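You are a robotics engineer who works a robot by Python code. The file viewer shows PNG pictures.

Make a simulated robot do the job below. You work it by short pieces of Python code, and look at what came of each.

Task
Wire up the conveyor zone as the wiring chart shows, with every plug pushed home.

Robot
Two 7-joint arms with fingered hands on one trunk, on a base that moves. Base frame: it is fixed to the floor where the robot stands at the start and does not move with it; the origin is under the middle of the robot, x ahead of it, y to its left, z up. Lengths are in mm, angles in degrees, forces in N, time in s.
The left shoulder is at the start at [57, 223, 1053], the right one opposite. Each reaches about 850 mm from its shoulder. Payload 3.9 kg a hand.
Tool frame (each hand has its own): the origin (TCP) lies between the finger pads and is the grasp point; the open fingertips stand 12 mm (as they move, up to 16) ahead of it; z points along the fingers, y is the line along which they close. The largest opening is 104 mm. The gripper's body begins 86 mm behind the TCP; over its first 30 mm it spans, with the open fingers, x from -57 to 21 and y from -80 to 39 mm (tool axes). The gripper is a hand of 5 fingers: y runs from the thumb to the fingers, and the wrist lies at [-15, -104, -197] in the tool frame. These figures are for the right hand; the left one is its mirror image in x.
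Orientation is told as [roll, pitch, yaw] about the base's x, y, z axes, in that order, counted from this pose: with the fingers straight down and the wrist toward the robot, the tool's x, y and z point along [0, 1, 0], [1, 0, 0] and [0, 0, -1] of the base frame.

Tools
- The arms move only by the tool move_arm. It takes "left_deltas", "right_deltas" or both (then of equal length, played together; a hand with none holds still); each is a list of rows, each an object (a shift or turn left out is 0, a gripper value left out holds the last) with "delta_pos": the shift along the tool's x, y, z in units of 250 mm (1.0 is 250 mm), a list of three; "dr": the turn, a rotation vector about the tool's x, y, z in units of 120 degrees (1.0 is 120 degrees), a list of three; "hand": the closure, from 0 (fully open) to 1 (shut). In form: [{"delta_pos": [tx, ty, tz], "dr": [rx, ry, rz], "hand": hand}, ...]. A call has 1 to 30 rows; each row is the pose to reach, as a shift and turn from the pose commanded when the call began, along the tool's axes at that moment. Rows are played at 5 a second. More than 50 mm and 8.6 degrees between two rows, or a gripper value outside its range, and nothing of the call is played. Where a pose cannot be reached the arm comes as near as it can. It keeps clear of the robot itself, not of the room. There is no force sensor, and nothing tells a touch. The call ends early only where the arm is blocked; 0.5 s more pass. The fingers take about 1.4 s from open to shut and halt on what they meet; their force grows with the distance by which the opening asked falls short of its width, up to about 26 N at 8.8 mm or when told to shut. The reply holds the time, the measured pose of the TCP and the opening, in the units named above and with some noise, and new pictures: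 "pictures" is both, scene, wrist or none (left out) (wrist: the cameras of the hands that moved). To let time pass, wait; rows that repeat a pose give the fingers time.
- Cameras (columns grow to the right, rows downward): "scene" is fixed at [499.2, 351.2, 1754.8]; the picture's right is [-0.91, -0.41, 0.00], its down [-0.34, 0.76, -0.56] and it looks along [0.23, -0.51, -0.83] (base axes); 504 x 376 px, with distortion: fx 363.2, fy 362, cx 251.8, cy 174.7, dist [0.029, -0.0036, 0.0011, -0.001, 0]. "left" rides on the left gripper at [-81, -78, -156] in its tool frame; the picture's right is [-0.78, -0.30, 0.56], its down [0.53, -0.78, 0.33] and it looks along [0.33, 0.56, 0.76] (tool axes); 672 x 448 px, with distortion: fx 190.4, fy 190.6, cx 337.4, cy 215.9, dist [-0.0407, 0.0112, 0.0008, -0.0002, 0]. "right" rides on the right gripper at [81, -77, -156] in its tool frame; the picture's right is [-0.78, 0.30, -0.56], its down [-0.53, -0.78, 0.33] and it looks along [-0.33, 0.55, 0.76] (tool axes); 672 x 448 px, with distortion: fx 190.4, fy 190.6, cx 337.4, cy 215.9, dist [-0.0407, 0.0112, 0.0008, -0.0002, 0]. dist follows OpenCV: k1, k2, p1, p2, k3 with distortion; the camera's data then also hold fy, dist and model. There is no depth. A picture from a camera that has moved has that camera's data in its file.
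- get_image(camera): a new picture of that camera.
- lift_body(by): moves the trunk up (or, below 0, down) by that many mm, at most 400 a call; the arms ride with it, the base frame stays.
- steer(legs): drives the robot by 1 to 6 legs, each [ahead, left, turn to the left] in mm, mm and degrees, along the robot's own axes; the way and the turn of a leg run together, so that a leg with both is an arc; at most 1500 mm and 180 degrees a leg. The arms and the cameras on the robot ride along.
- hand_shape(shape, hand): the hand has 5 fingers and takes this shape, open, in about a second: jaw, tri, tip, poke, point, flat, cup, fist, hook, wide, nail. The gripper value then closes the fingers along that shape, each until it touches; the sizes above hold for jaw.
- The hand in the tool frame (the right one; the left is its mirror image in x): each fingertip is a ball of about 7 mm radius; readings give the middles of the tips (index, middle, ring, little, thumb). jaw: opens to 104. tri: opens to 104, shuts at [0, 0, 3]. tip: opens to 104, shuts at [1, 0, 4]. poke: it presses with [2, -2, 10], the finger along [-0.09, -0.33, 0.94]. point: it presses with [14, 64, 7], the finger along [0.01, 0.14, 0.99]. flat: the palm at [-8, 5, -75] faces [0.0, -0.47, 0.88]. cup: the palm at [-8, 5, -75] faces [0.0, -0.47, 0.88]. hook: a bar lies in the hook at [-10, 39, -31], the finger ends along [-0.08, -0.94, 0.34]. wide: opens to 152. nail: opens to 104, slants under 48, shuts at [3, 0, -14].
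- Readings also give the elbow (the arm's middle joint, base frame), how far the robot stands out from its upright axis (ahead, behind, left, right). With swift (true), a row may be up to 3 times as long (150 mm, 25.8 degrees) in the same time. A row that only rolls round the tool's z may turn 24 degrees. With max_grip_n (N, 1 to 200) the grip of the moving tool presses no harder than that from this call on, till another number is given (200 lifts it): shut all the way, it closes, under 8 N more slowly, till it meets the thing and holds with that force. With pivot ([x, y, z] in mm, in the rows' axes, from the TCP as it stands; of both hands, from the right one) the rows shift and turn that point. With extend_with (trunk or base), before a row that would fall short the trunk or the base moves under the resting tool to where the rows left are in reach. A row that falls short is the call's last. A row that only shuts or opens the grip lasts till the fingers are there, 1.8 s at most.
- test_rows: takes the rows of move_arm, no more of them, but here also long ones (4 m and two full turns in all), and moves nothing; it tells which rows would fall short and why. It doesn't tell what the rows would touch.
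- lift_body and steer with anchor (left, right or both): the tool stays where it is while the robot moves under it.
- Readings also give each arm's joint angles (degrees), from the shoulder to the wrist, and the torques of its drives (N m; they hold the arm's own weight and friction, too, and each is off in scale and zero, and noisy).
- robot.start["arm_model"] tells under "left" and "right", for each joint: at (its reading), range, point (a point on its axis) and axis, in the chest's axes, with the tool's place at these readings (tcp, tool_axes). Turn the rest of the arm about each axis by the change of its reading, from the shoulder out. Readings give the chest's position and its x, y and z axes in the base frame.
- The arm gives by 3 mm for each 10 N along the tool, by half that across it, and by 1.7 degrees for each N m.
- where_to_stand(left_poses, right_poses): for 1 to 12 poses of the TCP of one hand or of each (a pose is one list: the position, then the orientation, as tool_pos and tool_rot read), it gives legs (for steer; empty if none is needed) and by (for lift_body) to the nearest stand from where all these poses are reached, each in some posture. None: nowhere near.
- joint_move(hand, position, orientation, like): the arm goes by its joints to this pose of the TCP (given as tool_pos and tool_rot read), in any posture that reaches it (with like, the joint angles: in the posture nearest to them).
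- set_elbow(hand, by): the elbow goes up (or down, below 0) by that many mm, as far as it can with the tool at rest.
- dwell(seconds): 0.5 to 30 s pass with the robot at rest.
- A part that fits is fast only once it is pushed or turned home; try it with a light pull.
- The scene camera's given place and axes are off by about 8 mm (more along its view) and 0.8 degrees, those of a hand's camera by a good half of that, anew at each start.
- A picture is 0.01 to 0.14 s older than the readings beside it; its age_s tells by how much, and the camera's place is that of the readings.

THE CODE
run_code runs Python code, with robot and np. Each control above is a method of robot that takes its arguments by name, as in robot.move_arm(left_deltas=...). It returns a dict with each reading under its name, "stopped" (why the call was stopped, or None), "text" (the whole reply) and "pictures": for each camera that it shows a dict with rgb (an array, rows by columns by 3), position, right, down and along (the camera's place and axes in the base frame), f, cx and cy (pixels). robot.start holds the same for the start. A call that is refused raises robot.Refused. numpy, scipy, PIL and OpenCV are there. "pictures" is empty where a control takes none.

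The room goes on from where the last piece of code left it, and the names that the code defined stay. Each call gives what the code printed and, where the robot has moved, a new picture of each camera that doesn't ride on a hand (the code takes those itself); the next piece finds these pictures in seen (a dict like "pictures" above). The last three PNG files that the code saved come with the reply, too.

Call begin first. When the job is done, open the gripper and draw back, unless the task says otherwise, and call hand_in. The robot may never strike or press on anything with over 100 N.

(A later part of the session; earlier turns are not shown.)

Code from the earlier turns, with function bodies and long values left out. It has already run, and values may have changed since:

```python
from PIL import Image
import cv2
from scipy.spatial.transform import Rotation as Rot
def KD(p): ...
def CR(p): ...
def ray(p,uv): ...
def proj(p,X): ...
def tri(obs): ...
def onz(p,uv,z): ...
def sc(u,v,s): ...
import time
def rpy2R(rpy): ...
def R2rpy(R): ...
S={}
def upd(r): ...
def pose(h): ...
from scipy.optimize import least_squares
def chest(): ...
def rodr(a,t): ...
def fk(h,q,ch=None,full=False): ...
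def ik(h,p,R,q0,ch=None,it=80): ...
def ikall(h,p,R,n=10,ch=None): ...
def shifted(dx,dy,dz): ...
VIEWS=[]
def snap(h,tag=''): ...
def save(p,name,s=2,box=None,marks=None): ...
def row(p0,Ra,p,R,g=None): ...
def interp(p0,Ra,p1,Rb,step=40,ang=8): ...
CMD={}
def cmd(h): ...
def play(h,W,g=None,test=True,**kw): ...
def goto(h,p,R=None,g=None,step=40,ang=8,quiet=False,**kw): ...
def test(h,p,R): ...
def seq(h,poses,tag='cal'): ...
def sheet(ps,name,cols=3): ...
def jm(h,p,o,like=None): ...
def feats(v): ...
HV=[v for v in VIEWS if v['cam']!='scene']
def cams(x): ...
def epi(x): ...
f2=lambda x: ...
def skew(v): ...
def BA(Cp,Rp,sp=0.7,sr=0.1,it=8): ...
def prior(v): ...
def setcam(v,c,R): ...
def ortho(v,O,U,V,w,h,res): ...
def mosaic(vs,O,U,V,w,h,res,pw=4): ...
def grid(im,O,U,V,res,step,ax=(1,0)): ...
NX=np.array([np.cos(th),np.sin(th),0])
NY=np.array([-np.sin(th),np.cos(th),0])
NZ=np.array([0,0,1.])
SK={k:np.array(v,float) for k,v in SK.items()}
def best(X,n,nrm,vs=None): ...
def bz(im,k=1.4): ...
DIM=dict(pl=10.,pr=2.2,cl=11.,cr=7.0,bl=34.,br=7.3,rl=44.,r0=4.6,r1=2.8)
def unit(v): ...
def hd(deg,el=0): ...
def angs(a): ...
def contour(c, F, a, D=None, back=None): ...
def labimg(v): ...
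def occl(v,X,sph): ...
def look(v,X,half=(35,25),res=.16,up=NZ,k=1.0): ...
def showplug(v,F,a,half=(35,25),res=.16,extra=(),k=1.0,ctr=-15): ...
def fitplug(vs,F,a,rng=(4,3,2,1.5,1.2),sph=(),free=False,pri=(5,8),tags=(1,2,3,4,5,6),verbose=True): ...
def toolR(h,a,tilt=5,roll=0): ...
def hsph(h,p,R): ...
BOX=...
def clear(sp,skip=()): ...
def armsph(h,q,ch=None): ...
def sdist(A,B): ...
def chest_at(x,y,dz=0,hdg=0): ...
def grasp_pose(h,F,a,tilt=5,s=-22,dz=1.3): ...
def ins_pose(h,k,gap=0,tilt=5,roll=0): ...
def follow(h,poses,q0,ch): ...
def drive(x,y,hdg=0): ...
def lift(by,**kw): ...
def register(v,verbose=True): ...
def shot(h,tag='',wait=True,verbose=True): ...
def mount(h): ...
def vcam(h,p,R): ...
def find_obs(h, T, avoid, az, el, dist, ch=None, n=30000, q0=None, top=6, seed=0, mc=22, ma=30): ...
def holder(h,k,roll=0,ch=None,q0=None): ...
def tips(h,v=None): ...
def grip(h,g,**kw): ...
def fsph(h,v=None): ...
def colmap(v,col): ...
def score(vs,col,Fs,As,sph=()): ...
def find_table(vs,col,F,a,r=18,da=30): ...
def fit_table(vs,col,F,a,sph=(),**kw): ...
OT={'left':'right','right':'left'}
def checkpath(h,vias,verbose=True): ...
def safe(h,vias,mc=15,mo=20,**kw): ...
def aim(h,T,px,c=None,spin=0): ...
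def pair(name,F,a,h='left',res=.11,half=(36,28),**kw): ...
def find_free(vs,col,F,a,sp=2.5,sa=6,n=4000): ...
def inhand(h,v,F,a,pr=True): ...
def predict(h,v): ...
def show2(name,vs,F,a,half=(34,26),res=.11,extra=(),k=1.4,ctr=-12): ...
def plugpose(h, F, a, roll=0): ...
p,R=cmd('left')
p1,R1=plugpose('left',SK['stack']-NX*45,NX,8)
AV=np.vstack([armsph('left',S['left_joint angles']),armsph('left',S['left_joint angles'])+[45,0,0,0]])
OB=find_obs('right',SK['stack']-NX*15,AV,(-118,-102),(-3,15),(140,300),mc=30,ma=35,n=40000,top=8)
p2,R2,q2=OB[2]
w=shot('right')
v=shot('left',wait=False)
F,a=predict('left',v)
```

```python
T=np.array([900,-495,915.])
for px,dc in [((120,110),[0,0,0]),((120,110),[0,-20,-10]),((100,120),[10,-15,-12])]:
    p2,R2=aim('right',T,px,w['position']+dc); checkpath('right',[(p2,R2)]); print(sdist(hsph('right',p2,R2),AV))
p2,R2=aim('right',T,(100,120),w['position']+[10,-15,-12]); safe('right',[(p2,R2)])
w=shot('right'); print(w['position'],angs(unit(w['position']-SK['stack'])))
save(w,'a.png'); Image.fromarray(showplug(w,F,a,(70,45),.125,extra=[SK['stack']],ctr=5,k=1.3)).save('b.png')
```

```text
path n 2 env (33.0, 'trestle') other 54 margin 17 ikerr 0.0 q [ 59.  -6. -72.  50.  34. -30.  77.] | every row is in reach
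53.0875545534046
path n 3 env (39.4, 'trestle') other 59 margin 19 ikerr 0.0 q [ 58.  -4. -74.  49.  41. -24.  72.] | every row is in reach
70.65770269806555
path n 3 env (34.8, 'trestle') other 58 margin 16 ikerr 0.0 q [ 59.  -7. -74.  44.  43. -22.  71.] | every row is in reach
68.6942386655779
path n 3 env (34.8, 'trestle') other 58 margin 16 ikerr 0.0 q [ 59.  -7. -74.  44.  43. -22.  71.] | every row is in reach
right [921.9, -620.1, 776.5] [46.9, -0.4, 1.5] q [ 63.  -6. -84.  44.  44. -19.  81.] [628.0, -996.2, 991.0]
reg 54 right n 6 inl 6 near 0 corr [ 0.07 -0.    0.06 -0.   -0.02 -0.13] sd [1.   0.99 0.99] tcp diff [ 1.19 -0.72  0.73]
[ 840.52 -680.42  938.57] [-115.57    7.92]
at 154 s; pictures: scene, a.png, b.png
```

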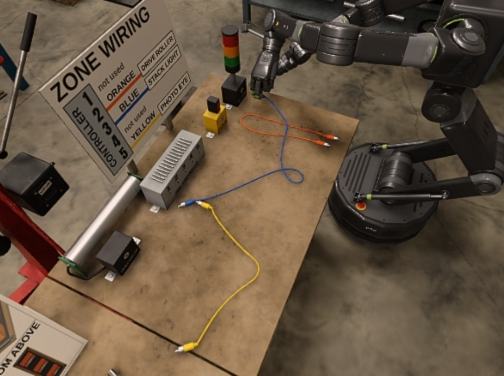

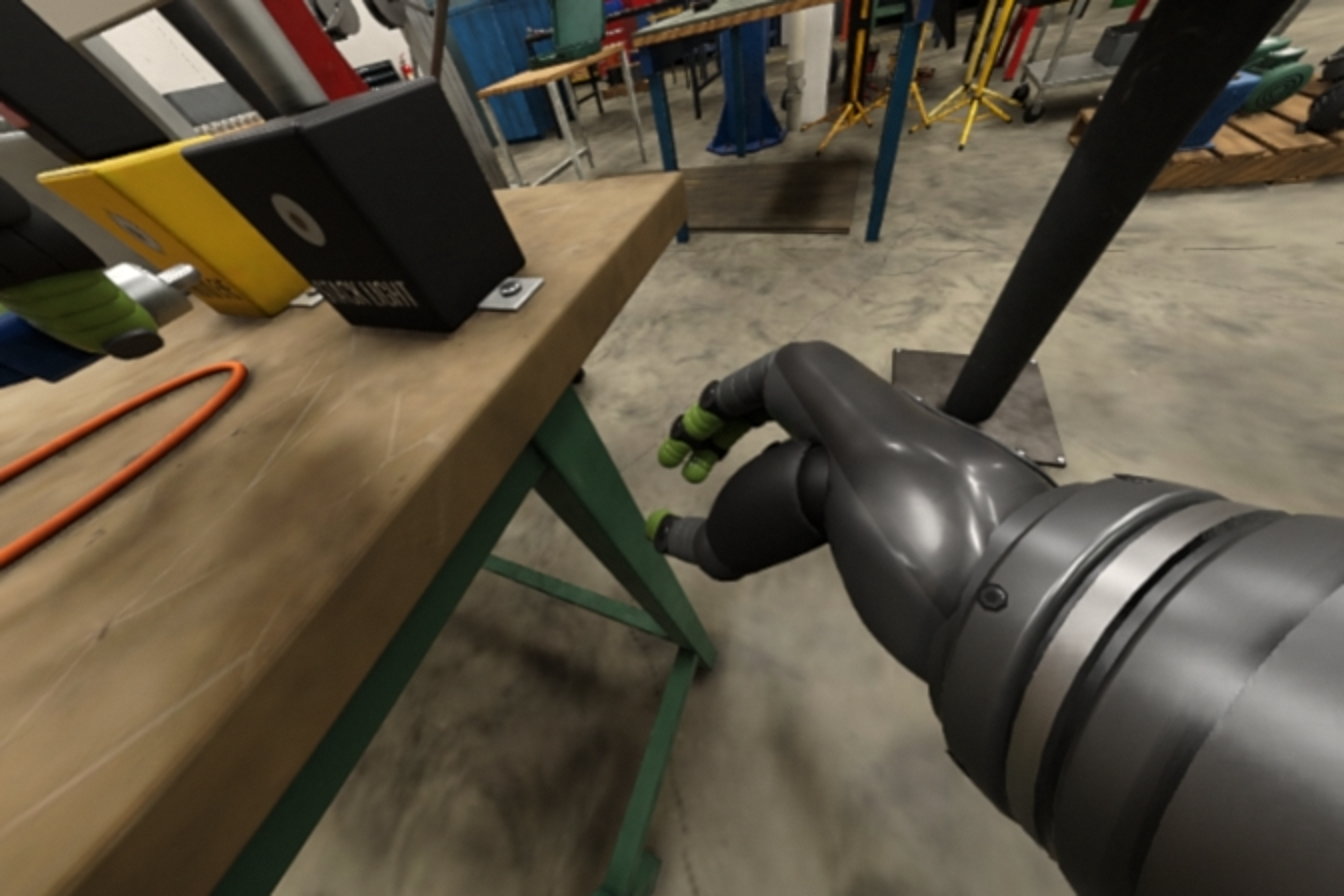

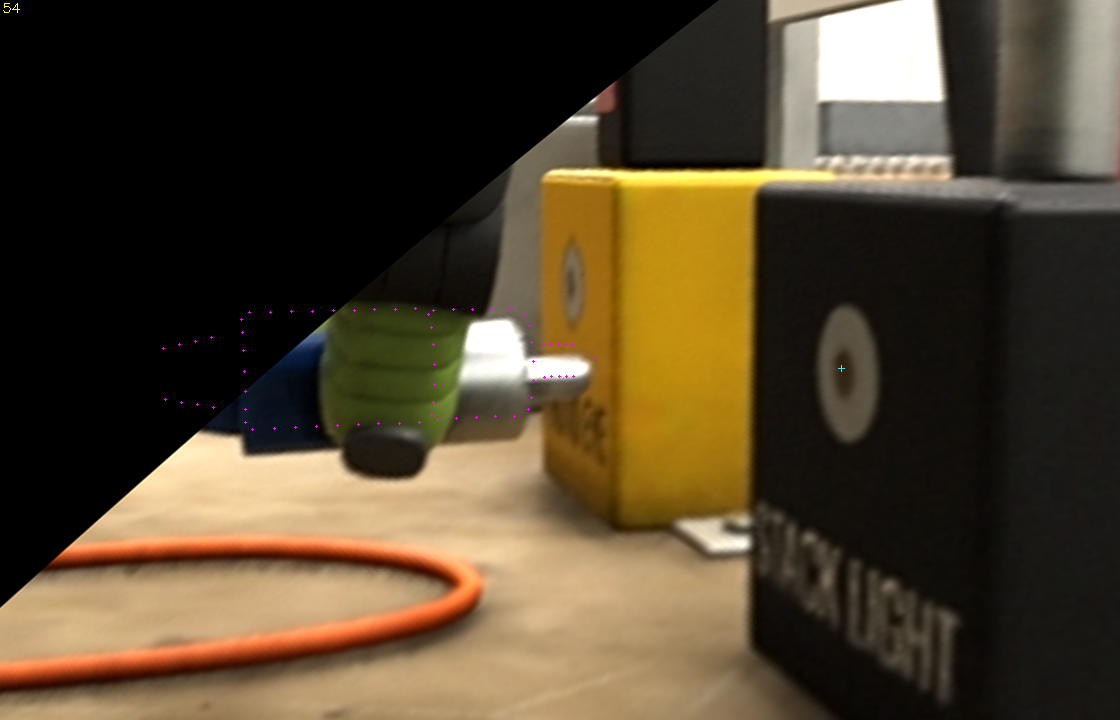

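```python
def rayhit(c,X,boxes,eps=1.5):
    d=X-c; hit=np.zeros(X.shape[:-1],bool); L=np.linalg.norm(d,axis=-1)
    with np.errstate(all='ignore'):
        for lo,hi in boxes:
            t1=(np.array(lo)-c)/d;t2=(np.array(hi)-c)/d;tn=np.minimum(t1,t2).max(-1);tf=np.maximum(t1,t2).min(-1)
            hit|=(tn<tf)&(tf>0)&(tn<1-eps/L)
    return hit
OCC=[BOX[k] for k in('ctrl','drive','photo','eye','stack','roller')]+[([932,-524,935],[988,-467,1134])]
def planeX(pl):
    O,U,V,w,h,res=pl;gx,gy=np.meshgrid(np.arange(w)*res,np.arange(h)*res);return np.array(O,float)+gx[...,None]*np.array(U,float)+gy[...,None]*np.array(V,float)
PLN={'table':([1040,270,860],[0,-1,0],[-1,0,0],1030,620,.8),
 'ctrl':(SK['c3']+NX*.4+NY*106+NZ*35,-NY,-NZ,424,164,.5),'drive':(SK['drive']+NX*.4+NY*35+NZ*21,-NY,-NZ,140,136,.5),
 'photo':(SK['photo']+NX*.4+NY*27+NZ*21,-NY,-NZ,108,136,.5),'stack':(SK['stack']+NX*.4+NY*32+NZ*21,-NY,-NZ,128,136,.5)}
PX={k:planeX(p) for k,p in PLN.items()}
def nblur(L,m,s):
    return cv2.GaussianBlur(L*m,(0,0),s)/np.maximum(cv2.GaussianBlur(m,(0,0),s),1e-4)
def hp(v,k,sph=None,s1=1.0):
    pl=PLN[k];X=PX[k]; nrm=np.cross(pl[1],pl[2]); nrm=nrm if k!='table' else -NZ
    if k!='table' and (v['position']-X[0,0])@NX>-15: return None
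    im,w=ortho(v,*pl); m=w>0
    if m.sum()<300: return None
    Xs=X[::3,::3]; occ=rayhit(v['position'],Xs,[b for b in OCC if k=='table' or b is not BOX[k]])
    if sph is not None:
        d=Xs-v['position'];L=np.linalg.norm(d,axis=-1);d=d/L[...,None]
        for s_ in sph:
            u=s_[:3]-v['position'];t=d@u; occ|=(u@u-t*t<(s_[3]+3)**2)&(t>0)&(t<L)
    m&=~(cv2.resize(occ.astype(np.uint8),m.shape[::-1],interpolation=0)>0)
    hsv=cv2.cvtColor(im.astype(np.float32)/255,cv2.COLOR_RGB2HSV)
    if k=='table':
        bad=(hsv[...,1]>.62)|((hsv[...,0]>60)&(hsv[...,0]<300)&(hsv[...,1]>.25))
        m&=~(cv2.dilate(bad.astype(np.uint8),np.ones((21,21)))>0)
        m&=(X[...,0]>556)&(X[...,1]>-552)
    m=cv2.erode(m.astype(np.uint8),np.ones((7,7))).astype(np.float32)
    Lg=np.log(cv2.cvtColor(im,cv2.COLOR_RGB2GRAY).astype(np.float32)+(4 if k=='table' else 20))
    H=nblur(Lg,m,s1/pl[5])-nblur(Lg,m,4/pl[5])
    d=X-v['position'];dist=np.linalg.norm(d,axis=-1);ca=np.maximum((d@v['along'])/dist,.2);ci=np.abs(d@nrm)/dist
    fp=dist/190*ca**1.5/np.sqrt(np.maximum(ci,.02))   # mm per pixel
    return H,cv2.erode(m,np.ones((5,5))),fp.astype(np.float32)
REF={}
def buildref(vs):
    for k in PLN:
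        A=0;W=0
        for v in vs:
            r=hp(v,k)
            if r is None: continue
            H,m,fp=r; w=cv2.GaussianBlur(m,(0,0),3)*m/np.maximum(fp,.6)**4; A=A+H*w;W=W+w
        REF[k]=(A/np.maximum(W,1e-9),W)
t0=time.time(); REFV=HV+[VIEWS[i] for i in(24,25,29,30)]; buildref(REFV); print(time.time()-t0)
Image.fromarray(np.clip(128+REF['table'][0]*1500,0,255).astype(np.uint8)).save('c.png')
def settool(v):
    mt,mr=mount(v['cam']); v['vR']=CR(v)@mr.T; v['vp']=v['position']-v['vR']@mt
def direct(v,sph=None,it=5,verbose=True,rad=420):
    c0,Rp=prior(v); x=np.r_[v['position']-c0,Rot.from_matrix(CR(v)@Rp.T).as_rotvec()]; pr=np.array([1/1.2**2]*3+[1/np.radians(.12)**2]*3)
    for i in range(it):
        Hs=np.diag(pr);g=-pr*x;info=[]
        for k in PLN:
            r=hp(v,k,sph)
            if r is None: continue
            H,m,fp=r;Rf,W=REF[k];pl=PLN[k];res=pl[5]
            gy,gx=np.gradient((H+Rf)/2,res); sel=(m>0)&(W>.03)&(fp<2.6)&(np.linalg.norm(PX[k]-v['position'],axis=-1)<rad); sel[1::2]=False;sel[:,1::2]=False
            if sel.sum()<80: continue
            a_,b_=H[sel],Rf[sel]; gain=np.sqrt(np.median(a_**2)/np.median(b_**2)) if k=='table' else np.sqrt((a_**2).mean()/(b_**2).mean()); r_=a_/gain-b_
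            G=gx[sel][:,None]*np.array(pl[1])+gy[sel][:,None]*np.array(pl[2]); d=PX[k][sel]-v['position']; n=np.cross(pl[1],pl[2])
            Gp=G-n*((G*d).sum(1)/(d@n))[:,None]; J=np.c_[Gp,np.cross(d,Gp)]
            sg=1.5*np.median(np.abs(r_)) if k=='table' else max(r_.std(),.25*b_.std()); w=1/sg**2/(1+(r_/(2.5*sg))**2)*(2*res)**2/25/np.maximum(fp[sel],1)**2
            Hs+=J.T@(J*w[:,None]);g+=J.T@(w*r_); info.append((k,int(sel.sum()),round(float(np.corrcoef(np.clip(a_/gain,-4*sg-3*b_.std(),4*sg+3*b_.std()),b_)[0,1]),2)))
        st=np.linalg.solve(Hs,g)*(1.3 if i<it-1 else 1); x=x+st; setcam(v,c0+x[:3],Rot.from_rotvec(x[3:]).as_matrix()@Rp)
    settool(v)
    if verbose: print('direct',v['id'],v['cam'],info,'corr',x*[1,1,1,57.3,57.3,57.3],'last',st[:3],'sd',np.sqrt(np.diag(np.linalg.inv(Hs)))[:3],'tcp diff',v['vp']-v['tp'])
for i in [46,47,48,50,51,53]: direct(VIEWS[i],it=8)
direct(w,armsph('left',S['left_joint angles']),it=8)
```

```text
11.721928596496582
direct 46 left [('table', 22930, 0.35)] corr [-0.45 -0.17  0.67 -0.03  0.07  0.11] last [-0. -0.  0.] sd [0.14 0.2  0.2 ] tcp diff [ 0.17 -0.08  1.59]
direct 47 left [('table', 30080, 0.68), ('ctrl', 8635, 0.86), ('photo', 3672, 0.93)] corr [-1.08 -1.21  0.51 -0.08  0.07 -0.09] last [-0.  0.  0.] sd [0.06 0.06 0.04] tcp diff [-0.66 -1.6   1.69]
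direct 48 left [('table', 29332, 0.67), ('ctrl', 8669, 0.86), ('photo', 3672, 0.93)] corr [-1.01 -1.17  0.52 -0.08  0.08 -0.08] last [ 0.  0. -0.] sd [0.07 0.07 0.04] tcp diff [-0.59 -1.6   1.64]
direct 50 left [('table', 17276, 0.58), ('photo', 3372, 0.63), ('stack', 4352, 0.95)] corr [-1.18 -0.72  0.12 -0.15 -0.02 -0.08] last [ 0.  0. -0.] sd [0.15 0.08 0.11] tcp diff [-0.44 -0.83  1.34]
direct 51 left [('table', 5079, 0.72)] corr [-1.99 -0.27  0.15 -0.08  0.01 -0.01] last [-0. -0. -0.] sd [0.28 0.38 0.37] tcp diff [-2.14 -0.24  0.75]
direct 53 left [('table', 5046, 0.73)] corr [-0.98 -0.08  0.25 -0.06 -0.05 -0.03] last [-0.  0. -0.] sd [0.28 0.38 0.38] tcp diff [ 0.94 -0.02  0.12]
direct 54 right [('table', 6843, 0.74), ('photo', 2572, 0.42), ('stack', 4352, 0.93)] corr [-0.53 -0.39  0.38  0.12  0.1   0.06] last [ 0.  0. -0.] sd [0.2  0.15 0.12] tcp diff [ 0.24 -0.68  1.02]
at 154 s; pictures: c.png
```

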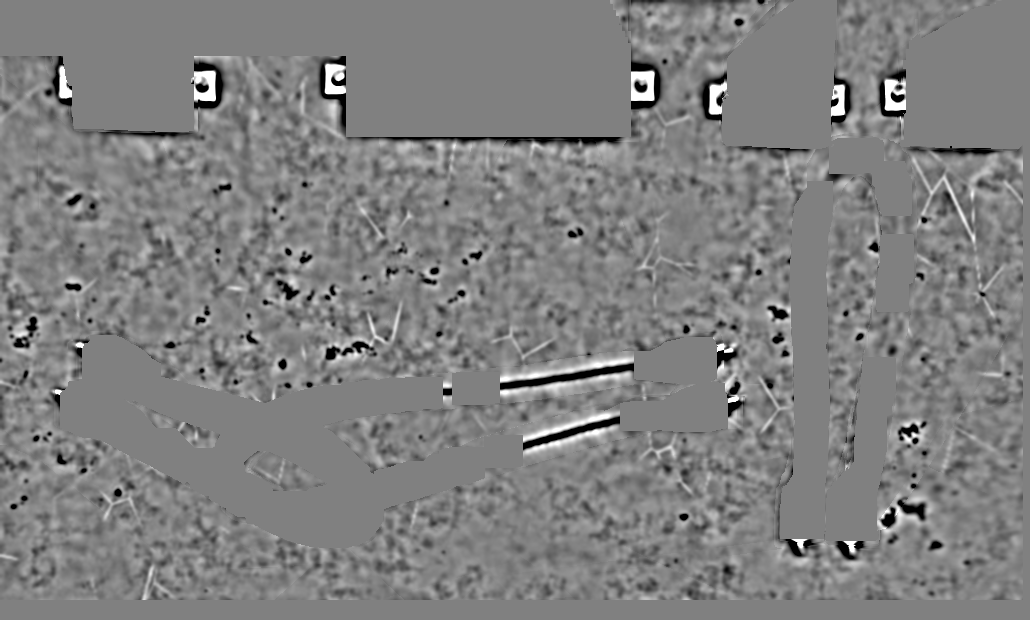

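```python
Rf,W=REF['table']; mk=np.zeros(W.shape,np.uint8)
for a_,b_ in [((440,392),(740,352)),((515,448),(740,402)),((795,545),(855,548)),((58,392),(82,346))]: cv2.line(mk,a_,b_,1,36)
W=W*(mk==0); REF['table']=(Rf,W)
def obs2(h,verbose=False):
    v=shot(h,verbose=False); w=shot(OT[h],wait=False,verbose=False)
    direct(v,armsph(OT[h],S[OT[h]+'_joint angles']),it=6,verbose=verbose); direct(w,armsph(h,S[h+'_joint angles']),it=6,verbose=verbose); return v,w
def rel(k,F,a):
    t=F+a*9.5-SK[k]; f=F-SK[k]; B=np.array([NX,NY,NZ]); print('tip rel (along,left,up)',B@t,'face',B@f,'yaw,pitch',angs(B@a)); return B@t
def showins(name,vs,k,F,a,kk=1.4):
    sheet([showplug(x,F,a,(40,27),.1,extra=[SK[k],F+a*9.5],k=kk,ctr=-4) for x in vs],name,2)
v=VIEWS[53]
F,a=predict('left',v)
F,a,_=fitplug([v,w],F+[0,0,-2],a,sph=fsph('left',v),rng=(3,2,1.5,1.2),tags=(0,1,2,3,4,5,6,7))
inhand('left',v,F,a); rel('stack',F,a); showins('a.png',[v,w],'stack',F,a)
```

```text
F [ 884.16 -495.85  909.19] ang [-1.59 -2.08] n [26, 25] res 0.23 
in hand F [-18.91  -2.92   8.61] a [-1.   -0.07  0.01] mid [ 1.04 -1.49  8.4 ] | world [ 884.16 -495.85  909.19] [-1.59 -2.08]
tip rel (along,left,up) [-35.52  -1.73  -1.16] face [-45.02  -1.65  -0.81] yaw,pitch [-0.44 -2.08]
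at 154 s; pictures: a.png
```

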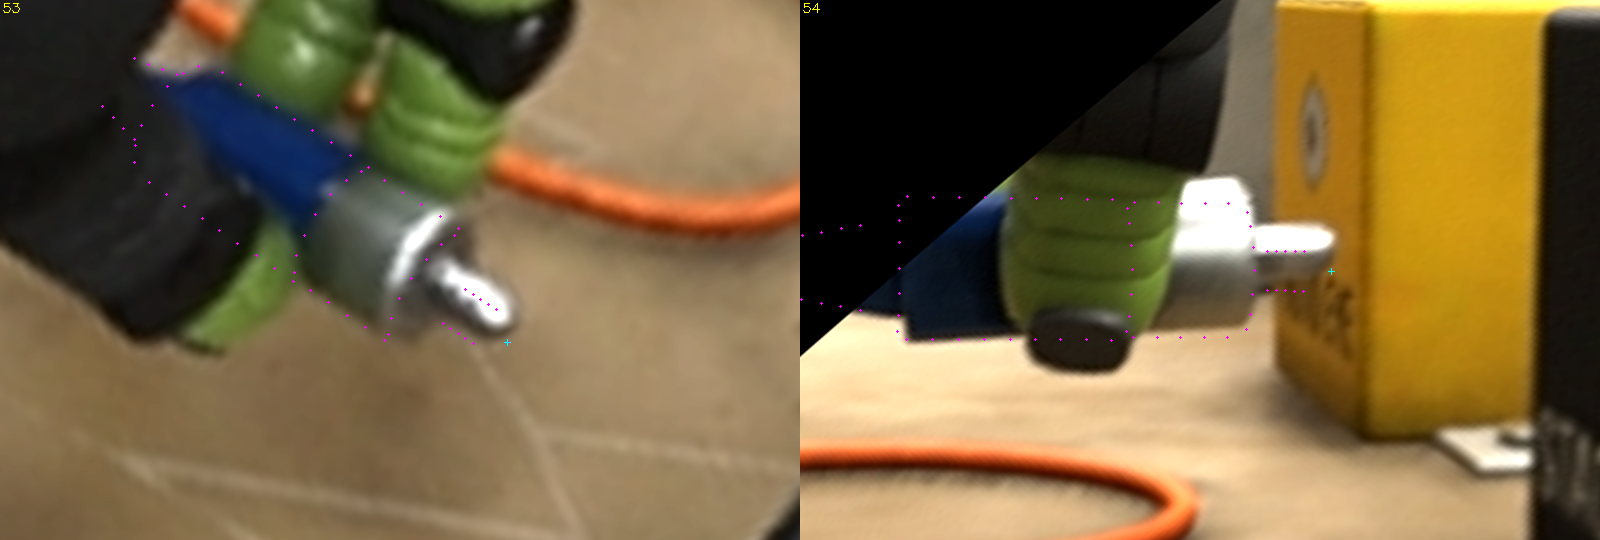

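```python
def manual(vs,F,a,picks,ctr=-4,half=(40,27),res=.1,pri=(3,4)):
    # picks: per view, list of (kind, s, px, py): 'p' a point of the axis at s, 'l' somewhere on the axis near s
    ob=[]
    for v,pk in zip(vs,picks):
        _,to,_=look(v,F+a*ctr,half,res)
        ob.append((to,pk))
    b1_=unit(np.cross(NZ,a));b2_=np.cross(a,b1_)
    def unp(x):
        aa=unit(a+b1_*np.radians(x[3])+b2_*np.radians(x[4])); return F+x[:3],aa
    def f(x):
        F2,a2=unp(x);r=[]
        for to,pk in ob:
            for kind,s_,px,py in pk:
                q=to([F2+a2*s_,F2+a2*(s_+1)]);d=unit(q[1]-q[0]);e=(q[0]-[px,py])*res
                r.append((d[0]*e[1]-d[1]*e[0])/.3)
                if kind=='p': r.append(d@e/.5)
        return np.r_[r,x[:3]/pri[0],x[3:]/pri[1]]
    s=least_squares(f,np.zeros(5)); print('manual res',s.fun[:-5]); return unp(s.x)
F2,a2=manual([v,w],F,a,[[('p',9.5,514,326),('l',-2,412,262)],[('p',9.5,534,245),('l',-3,420,253),('l',-32,120,266)]])
inhand('left',v,F2,a2); rel('stack',F2,a2); showins('a.png',[v,w],'stack',F2,a2)
DIM.update(cr=6.95,pr=2.4)
F3,a3,_=fitplug([v,w],F2,a2,sph=fsph('left',v),rng=(1.2,1.0,1.0),tags=(0,1,2,3,4,5,6,7),pri=(1,2)); rel('stack',F3,a3); showins('b.png',[v,w],'stack',F3,a3)
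```

```text
manual res [-0.06  0.04  0.09  0.43 -0.07 -0.42  0.03]
in hand F [-19.28  -2.24   6.77] a [-1.   -0.07 -0.05] mid [ 0.65 -0.88  7.7 ] | world [ 884.55 -495.41  911.1 ] [-1.83  1.2 ]
tip rel (along,left,up) [-35.14  -1.32   1.3 ] face [-44.64  -1.21   1.1 ] yaw,pitch [-0.68  1.2 ]
F [ 884.58 -495.85  911.11] ang [-2.35  1.83] n [27, 28] res 0.12 
tip rel (along,left,up) [-35.1   -1.85   1.41] face [-44.6   -1.65   1.11] yaw,pitch [-1.2   1.83]
at 154 s; pictures: a.png, b.png
```

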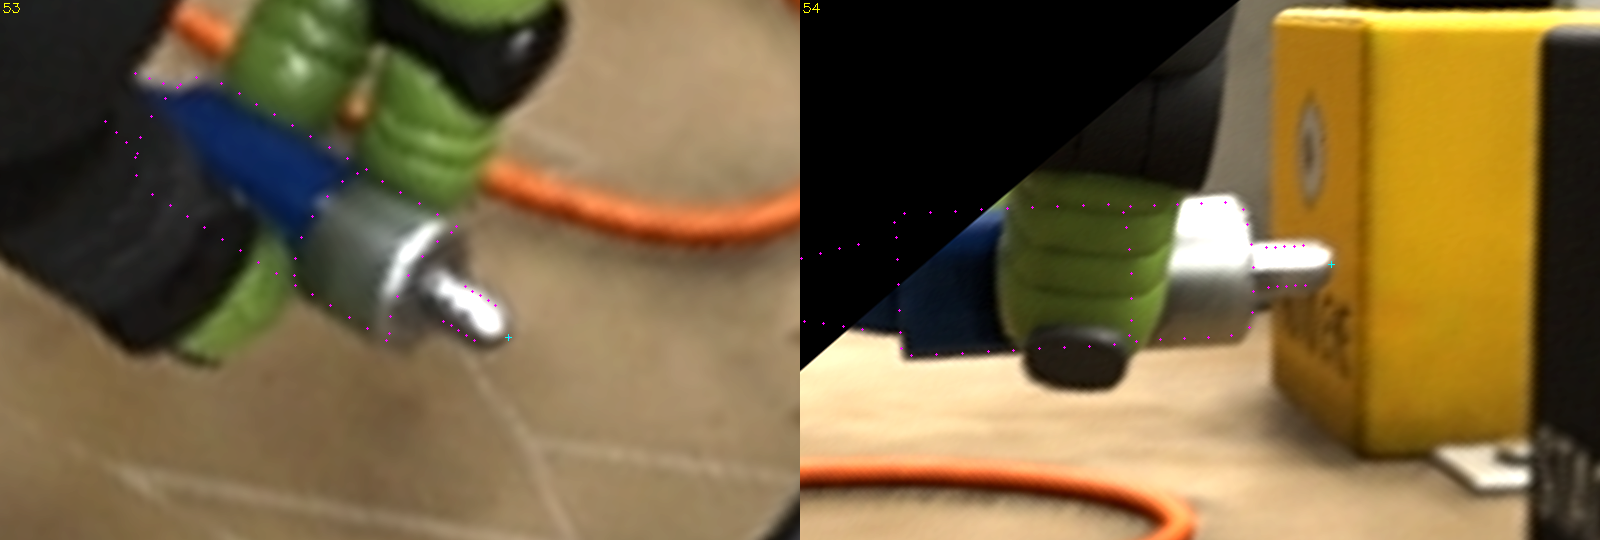

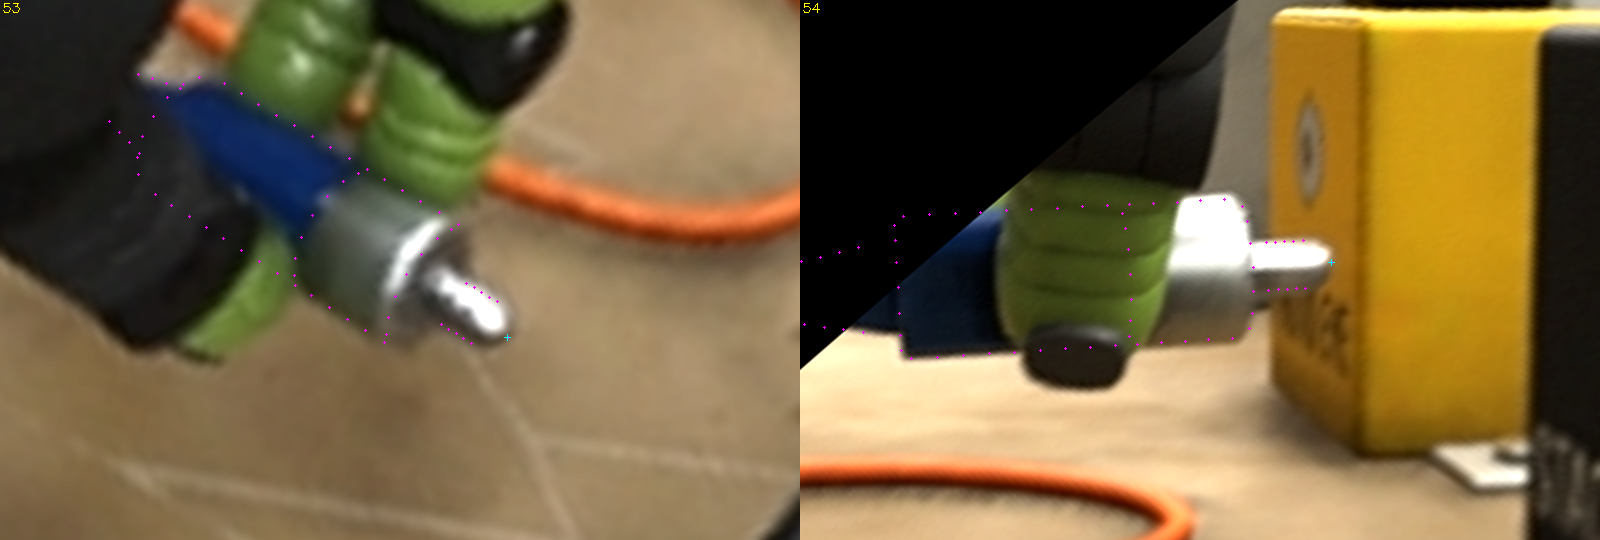

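```python
BS=np.array([NX,NY,NZ])
def nudge(h,d,yaw=0,pitch=0,about=None,step=5,**kw):
    p,R=cmd(h); Q=rodr(NZ,np.radians(yaw))@rodr(NY,-np.radians(pitch)); about=p if about is None else about
    m0=pose(h)[0]; pn=about+Q@(p-about)+BS.T@np.array(d,float)
    goto(h,pn,Q@R,step=step,ang=2,quiet=True,**kw); print('asked',BS@(pn-p),'read',BS@(pose(h)[0]-m0),'lag',BS@(pose(h)[0]-pn),'w',S[h+'_width'],'tq',S[h+'_joint torques'])
F,a=(F2+F3)/2,unit(a2+a3); inhand('left',v,F,a)
nudge('left',[27,1.5,-1.3],yaw=0.9,about=F+a*9.5)
v,w=obs2('left',True)
F,a=predict('left',v); rel('stack',F,a)
F,a,_=fitplug([v,w],F,a,sph=fsph('left',v),rng=(1.5,1.2,1.0),tags=(0,1,2,3,4,5,6,7),pri=(1,2)); rel('stack',F,a); showins('a.png',[v,w],'stack',F,a)
save(v,'b.png')
```

```text
in hand F [-19.29  -2.46   6.73] a [-1.   -0.07 -0.05] mid [ 0.63 -1.02  7.79] | world [ 884.56 -495.63  911.1 ] [-2.09  1.51]
asked [26.97  1.04 -1.3 ] read [28.57  1.67 -3.9 ] lag [ 1.26 -0.82 -0.28] w 5.9 tq [29.89, -0.49, 5.43, -4.28, -0.19, -0.77, -0.25]
direct 55 left [('table', 4943, 0.81)] corr [-1.14 -1.22  0.48 -0.17  0.05  0.03] last [ 0.04  0.   -0.01] sd [0.34 0.29 0.32] tcp diff [-1.03 -1.56  2.27]
direct 56 right [('table', 7498, 0.71), ('stack', 3679, 0.87)] corr [-0.53 -0.4   0.44  0.09  0.04  0.1 ] last [ 0.  0. -0.] sd [0.26 0.18 0.15] tcp diff [ 0.31 -0.71  1.2 ]
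tip rel (along,left,up) [-8.48 -0.98 -0.54] face [-17.97  -1.    -0.81] yaw,pitch [0.09 1.62]
F [ 910.52 -496.41  908.89] ang [-1.59  0.58] n [25, 34] res 0.12 
tip rel (along,left,up) [-9.15 -1.76 -1.01] face [-18.65  -1.69  -1.11] yaw,pitch [-0.44  0.58]
at 158 s; pictures: scene, a.png, b.png
```

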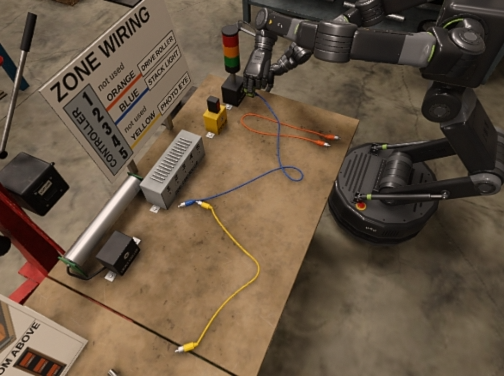

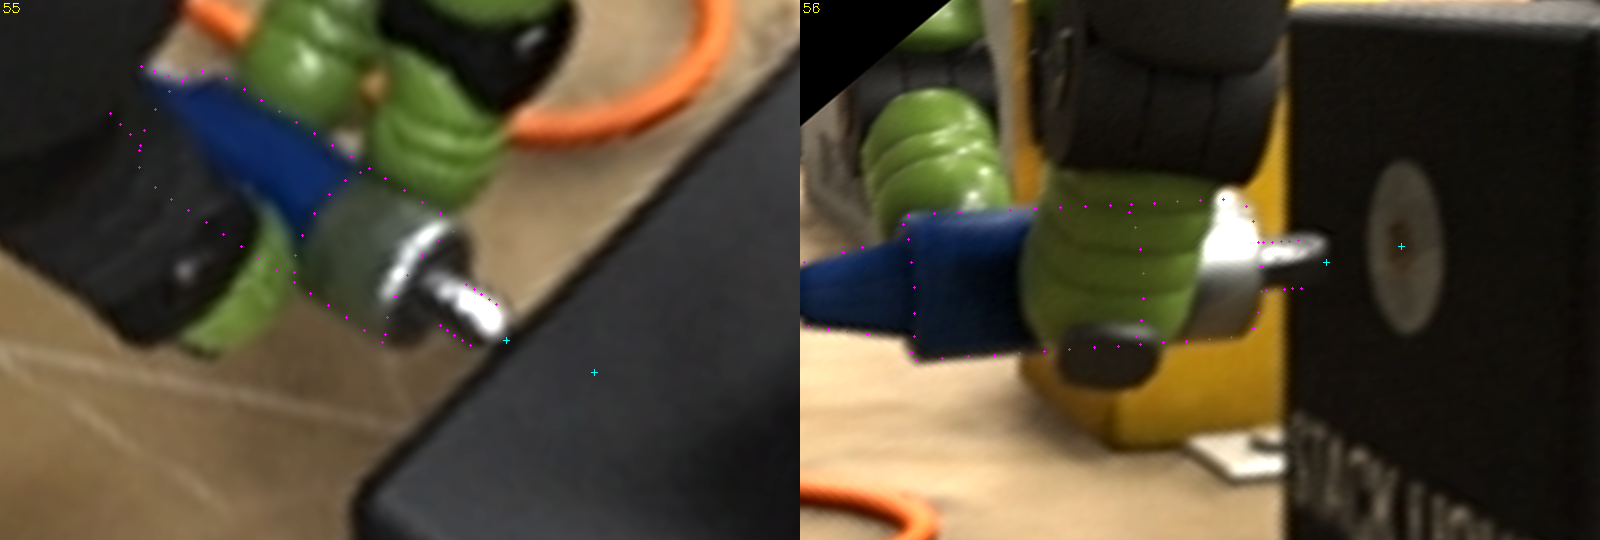

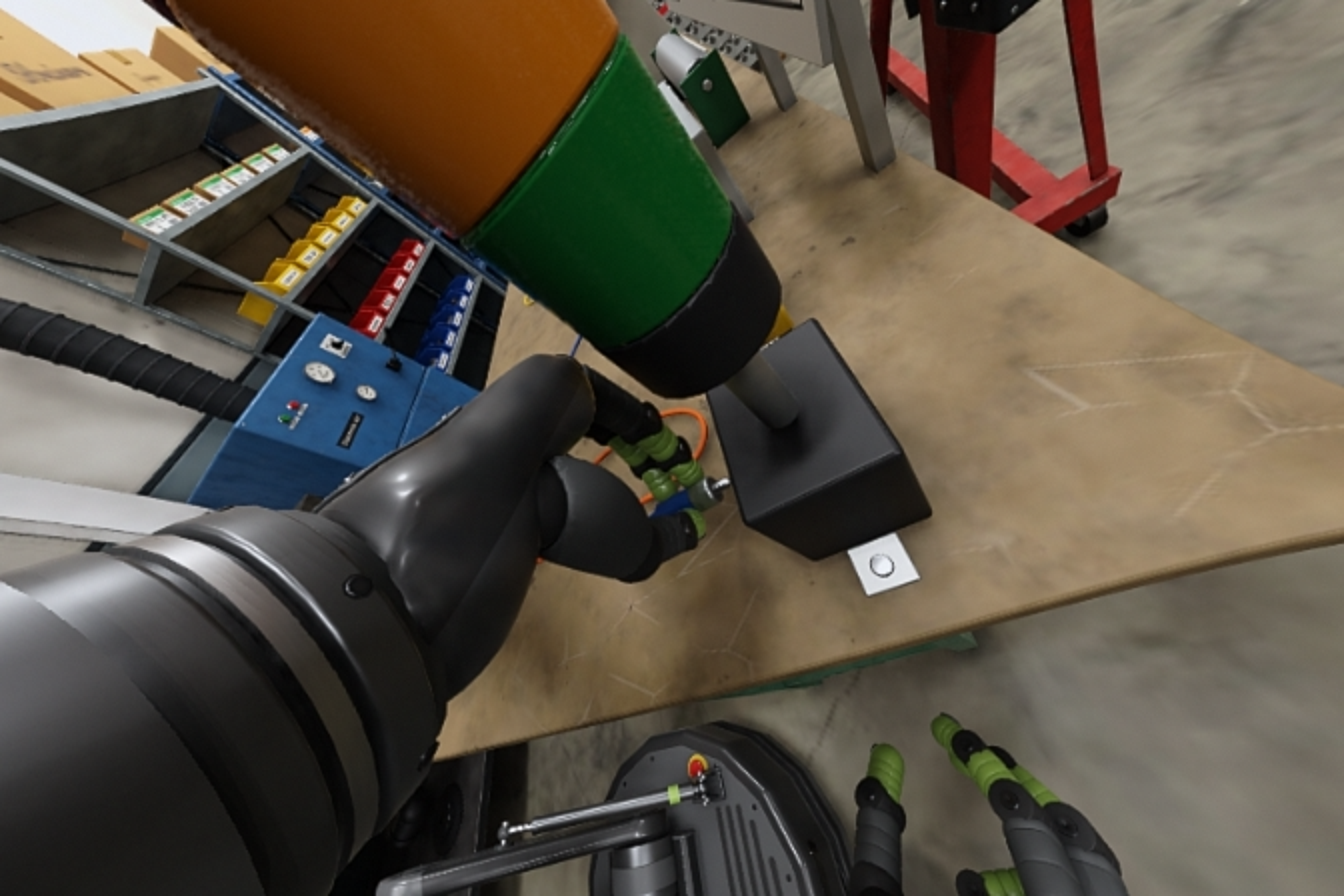

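```python
def track(h,k,name='a.png',fit=True,verbose=False,kk=1.4,pri=(.7,1.5)):
    v,w=obs2(h,verbose); F,a=predict(h,v); print('pred',end=' '); rel(k,F,a)
    if fit:
        sph=fsph(h,v)
        gap=-(F-SK[k])@NX
        tags=(0,1,2,3,4,5,6,7) if gap>10 else (1,2,3,4,6)
        F,a,_=fitplug([v,w] if gap>15 else [w],F,a,sph=sph,rng=(1.5,1.2,1.0),tags=tags,pri=pri,verbose=False); print('fit ',end=' '); rel(k,F,a)
    showins(name,[v,w],k,F,a,kk); return v,w,F,a
nudge('left',[6.5,1.3,0.6],step=3)
v,w,F,a=track('left','stack',verbose=True)
```

```text
asked [6.5 1.3 0.6] read [4.87 1.4  2.2 ] lag [-0.37 -0.73  1.22] w 6.0 tq [30.1, -0.41, 5.24, -3.91, -0.26, -0.6, -0.24]
direct 57 left [('table', 5757, 0.78)] corr [-0.96 -1.16  0.1  -0.15 -0.04 -0.01] last [ 0.02 -0.   -0.  ] sd [0.37 0.28 0.32] tcp diff [ 0.02 -1.24  0.99]
direct 58 right [('table', 7569, 0.74), ('photo', 687, 0.25), ('stack', 3395, 0.84)] corr [-0.41 -0.28  0.37  0.11  0.09  0.09] last [-0.  0. -0.] sd [0.24 0.18 0.15] tcp diff [ 0.38 -0.61  1.08]
pred tip rel (along,left,up) [-2.65  0.63  0.31] face [-12.14   0.63   0.03] yaw,pitch [0.04 1.68]
fit  tip rel (along,left,up) [-3.12  0.49 -0.28] face [-12.62   0.53  -0.38] yaw,pitch [-0.21  0.61]
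at 159 s; pictures: scene, a.png
```

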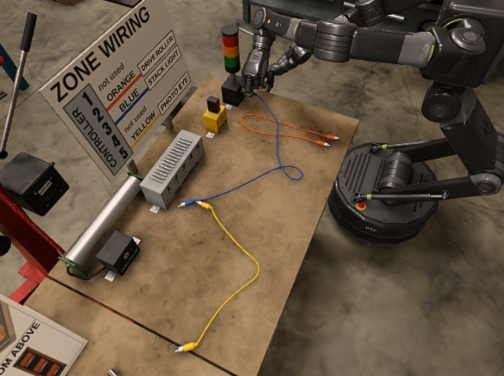

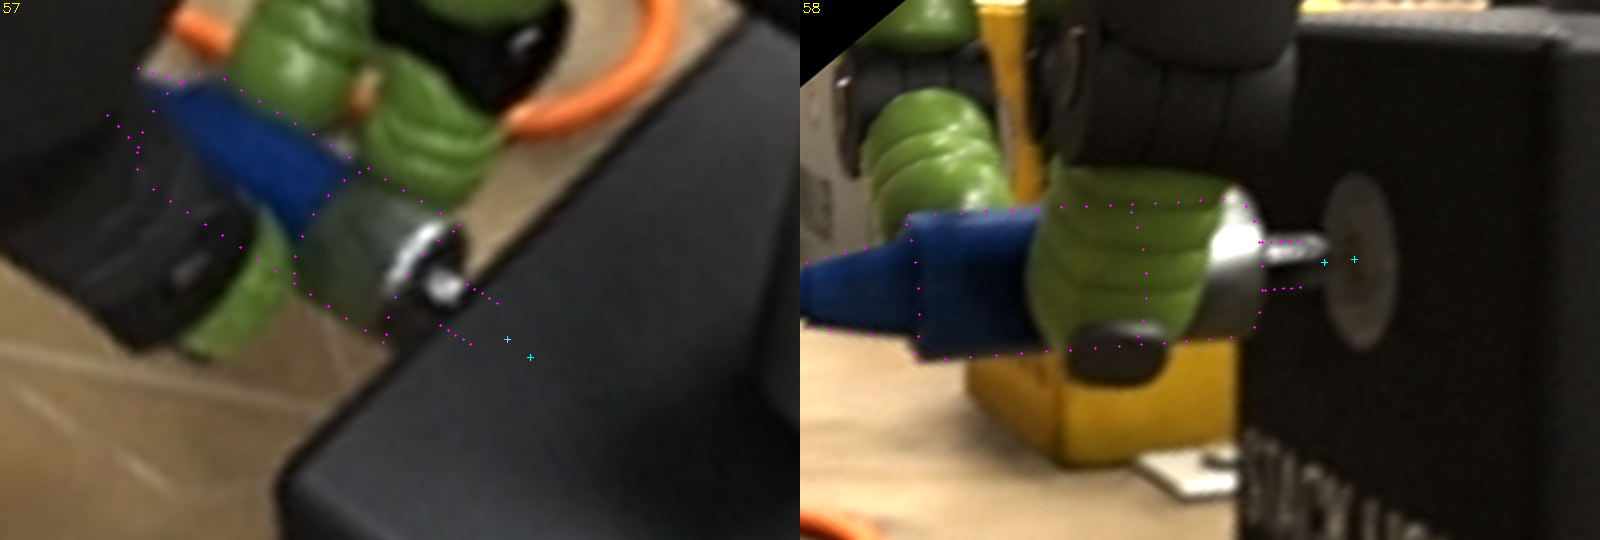

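```python
inhand('left',v,F,a)
nudge('left',[7,-0.3,0],step=2)
v,w,F,a=track('left','stack',kk=1.8)
```

```text
in hand F [-18.81  -2.57   7.14] a [-1.   -0.08 -0.03] mid [ 1.11 -1.    7.83] | world [ 916.59 -494.32  909.62] [-1.36  0.61]
asked [ 7.  -0.3  0. ] read [ 6.81 -0.26 -0.4 ] lag [-0.66 -0.79  0.72] w 6.0 tq [31.24, -0.81, 5.83, -4.78, -0.58, 0.09, -0.22]
pred tip rel (along,left,up) [ 2.43  0.69 -0.49] face [-7.07  0.7  -0.56] yaw,pitch [-0.08  0.42]
fit  tip rel (along,left,up) [ 1.71  0.62 -0.48] face [-7.79  0.66 -0.53] yaw,pitch [-0.23  0.28]
at 161 s; pictures: scene, a.png
```

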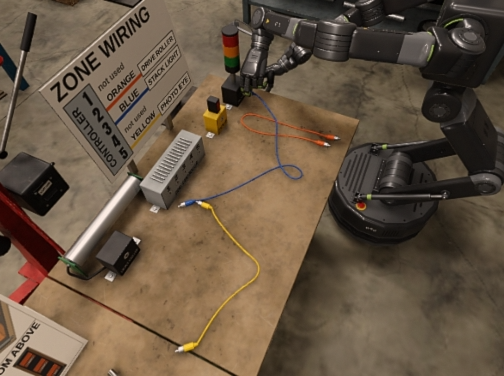

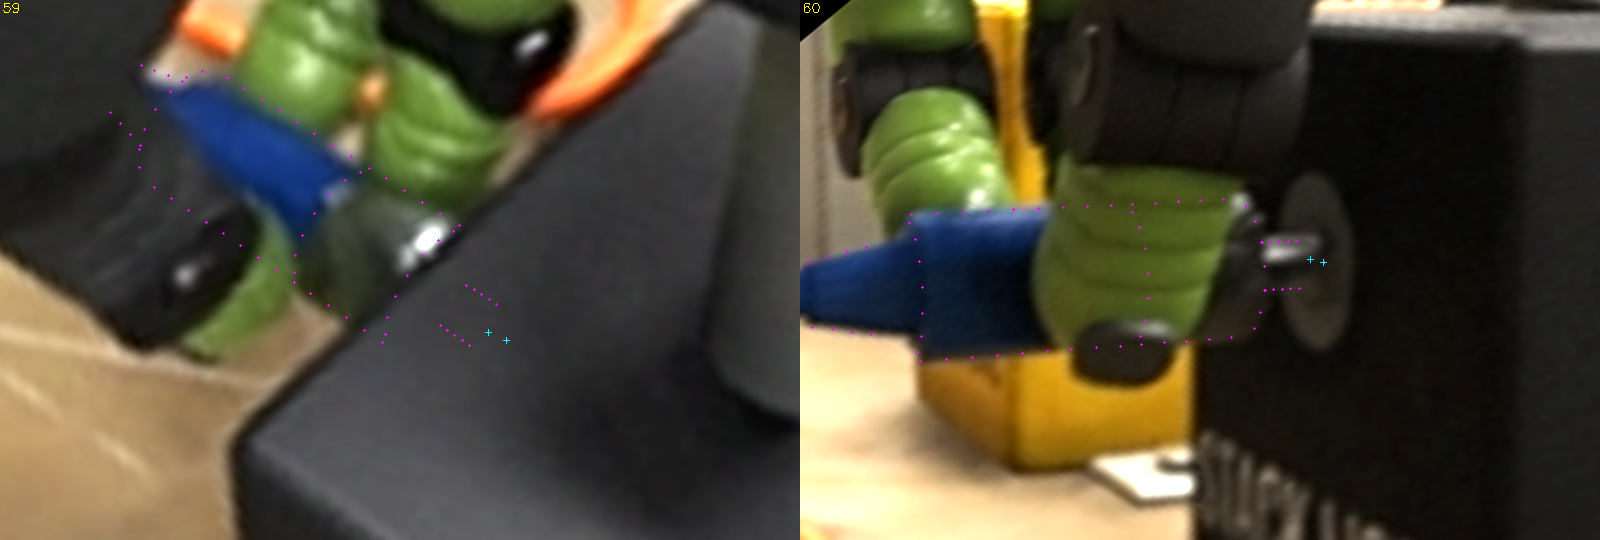

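```python
def force(h,t0,t1=None):
    p,R,js,ax=fk(h,S[h+'_joint angles'],None,True); J=np.cross(ax,(p-js)/1000); t1=S[h+'_joint torques'] if t1 is None else t1
    w=1/np.array([1,1,.7,.6,.3,.3,.15]); f=np.linalg.lstsq(J*w[:,None],(np.array(t1)-t0)*w,rcond=None)[0]; return BS@f
T0=np.array([30.0,-0.45,5.33,-4.1,-0.22,-0.68,-0.25]); print(force('left',T0))
nudge('left',[4,0,0.2],step=2); print('force',force('left',T0))
v,w,F,a=track('left','stack',kk=1.8); print('force',force('left',T0))
```

```text
[ 3.63 -0.67  0.65]
asked [ 4.  -0.   0.2] read [1.48 0.93 0.5 ] lag [-3.07  0.14  0.92] w 6.6 tq [32.66, -1.82, 6.35, -5.62, -0.97, 1.15, -0.08]
force [ 8.76 -0.98 -0.05]
pred tip rel (along,left,up) [ 5.65  0.87 -0.94] face [-3.85  0.87 -0.98] yaw,pitch [-0.05  0.25]
fit  tip rel (along,left,up) [ 5.47  0.79 -0.69] face [-4.03  0.74 -0.84] yaw,pitch [0.28 0.93]
force [ 9.17 -0.94  0.31]
at 162 s; pictures: scene, a.png
```

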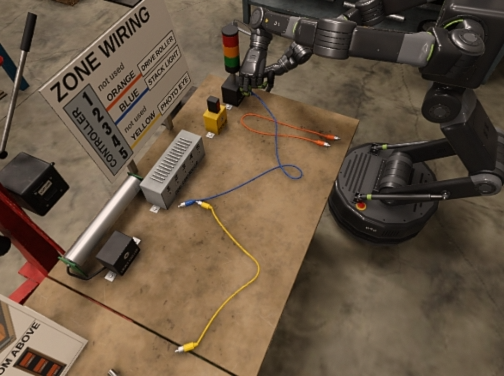

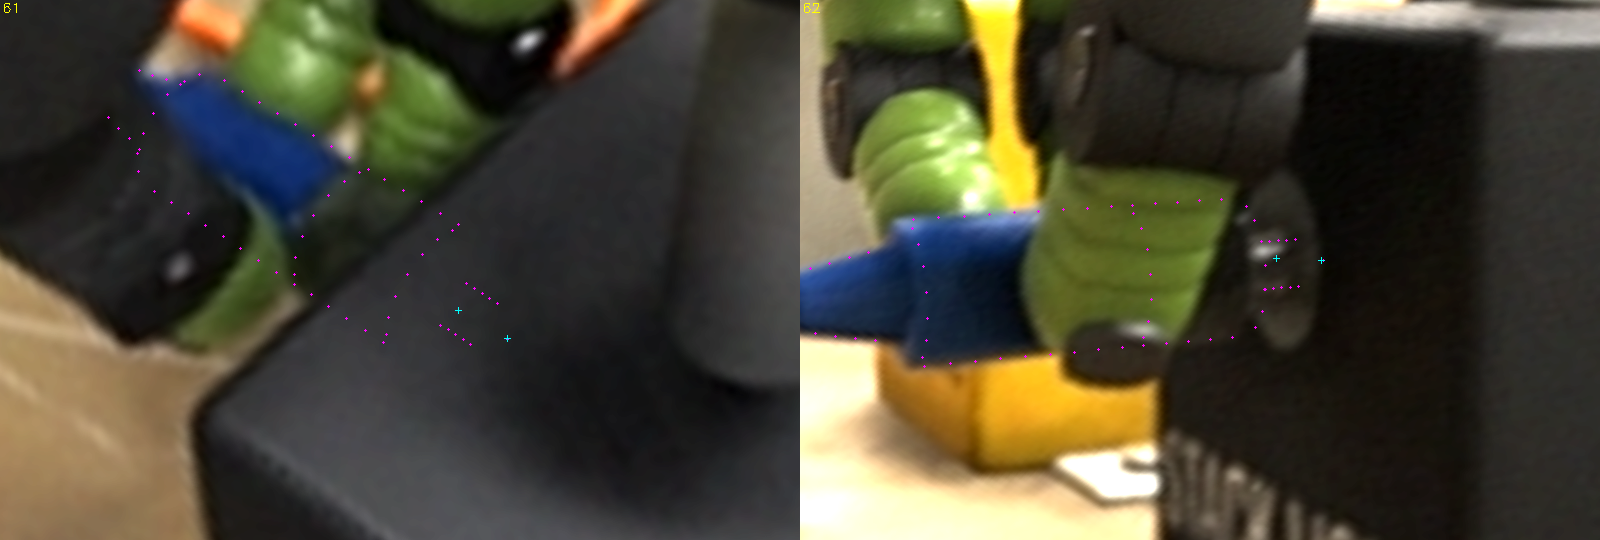

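```python
for i in range(2):
    nudge('left',[2,0,0],step=1); print('force',force('left',T0))
v,w,F,a=track('left','stack',kk=2.2,pri=(2,2)); print('force',force('left',T0))
```

```text
asked [ 2. -0.  0.] read [ 0.82 -0.78 -0.6 ] lag [-4.25 -0.84  0.22] w 6.7 tq [33.64, -1.8, 6.71, -5.97, -1.3, 1.72, 0.02]
force [11.68 -0.98  0.06]
asked [ 2. -0.  0.] read [ 2.48  0.85 -1.5 ] lag [-3.77  0.01 -1.28] w 6.7 tq [34.18, -1.88, 6.7, -6.5, -1.49, 2.04, 0.07]
force [13.49 -0.58  0.07]
pred tip rel (along,left,up) [ 8.6   0.84 -1.21] face [-0.9   0.84 -1.22] yaw,pitch [0.  0.1]
fit  tip rel (along,left,up) [ 8.63 -1.57 -0.48] face [-0.86 -1.69 -0.77] yaw,pitch [0.74 1.74]
force [12.67 -0.84  0.86]
at 164 s; pictures: scene, a.png
```

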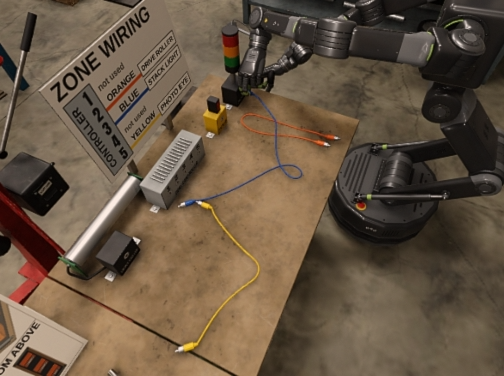

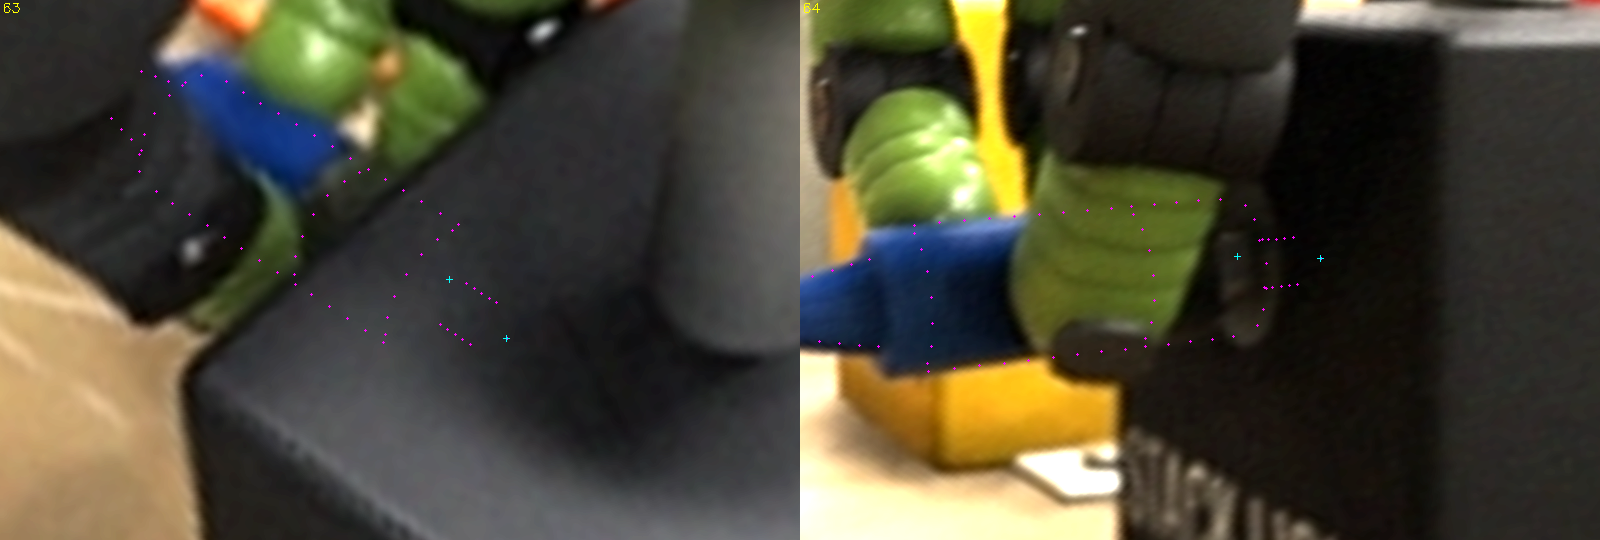

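```python
def side(w,k,kk=2.0,half=(45,25),res=.1,F=None):
    im,to,_=look(w,SK[k]-NX*22,half,res,k=kk)
    for s_ in range(0,51,2):
        for sg in(1,-1):
            q=to([SK[k]-NX*s_+NZ*sg*11,SK[k]-NX*s_+NZ*sg*(13 if s_%10 else 15)]).round().astype(int); cv2.line(im,tuple(map(int,q[0])),tuple(map(int,q[1])),(0,255,255),1)
    for q in to(contour(w['position'],SK[k] if F is None else F,NX)[0]): cv2.circle(im,(int(round(q[0])),int(round(q[1]))),1,(255,0,255),-1)
    return im
ims=[side(VIEWS[i],'stack',half=(38,22)) for i in(60,62,64)]
nudge('left',[-5,0,0],step=2); print('force',force('left',T0))
v,w=obs2('left'); ims.append(side(w,'stack',half=(38,22))); sheet(ims,'a.png',2); print('force',force('left',T0),S['left_fingertips'])
```

```text
asked [-5.  0.  0.] read [-2.09 -0.44 -0.7 ] lag [-0.56 -0.63 -1.98] w 6.7 tq [31.88, -0.46, 5.65, -4.08, -0.38, 0.1, -0.14]
force [ 3.13 -0.88  0.37]
force [ 2.85 -0.68  0.15] [[-9.4, 9.7, 5.2], [9.9, 9.1, 2.7], [25.6, -4.8, -66.0], [37.5, -5.5, -70.9], [0.2, -14.0, 2.9]]
at 166 s; pictures: scene, a.png
```

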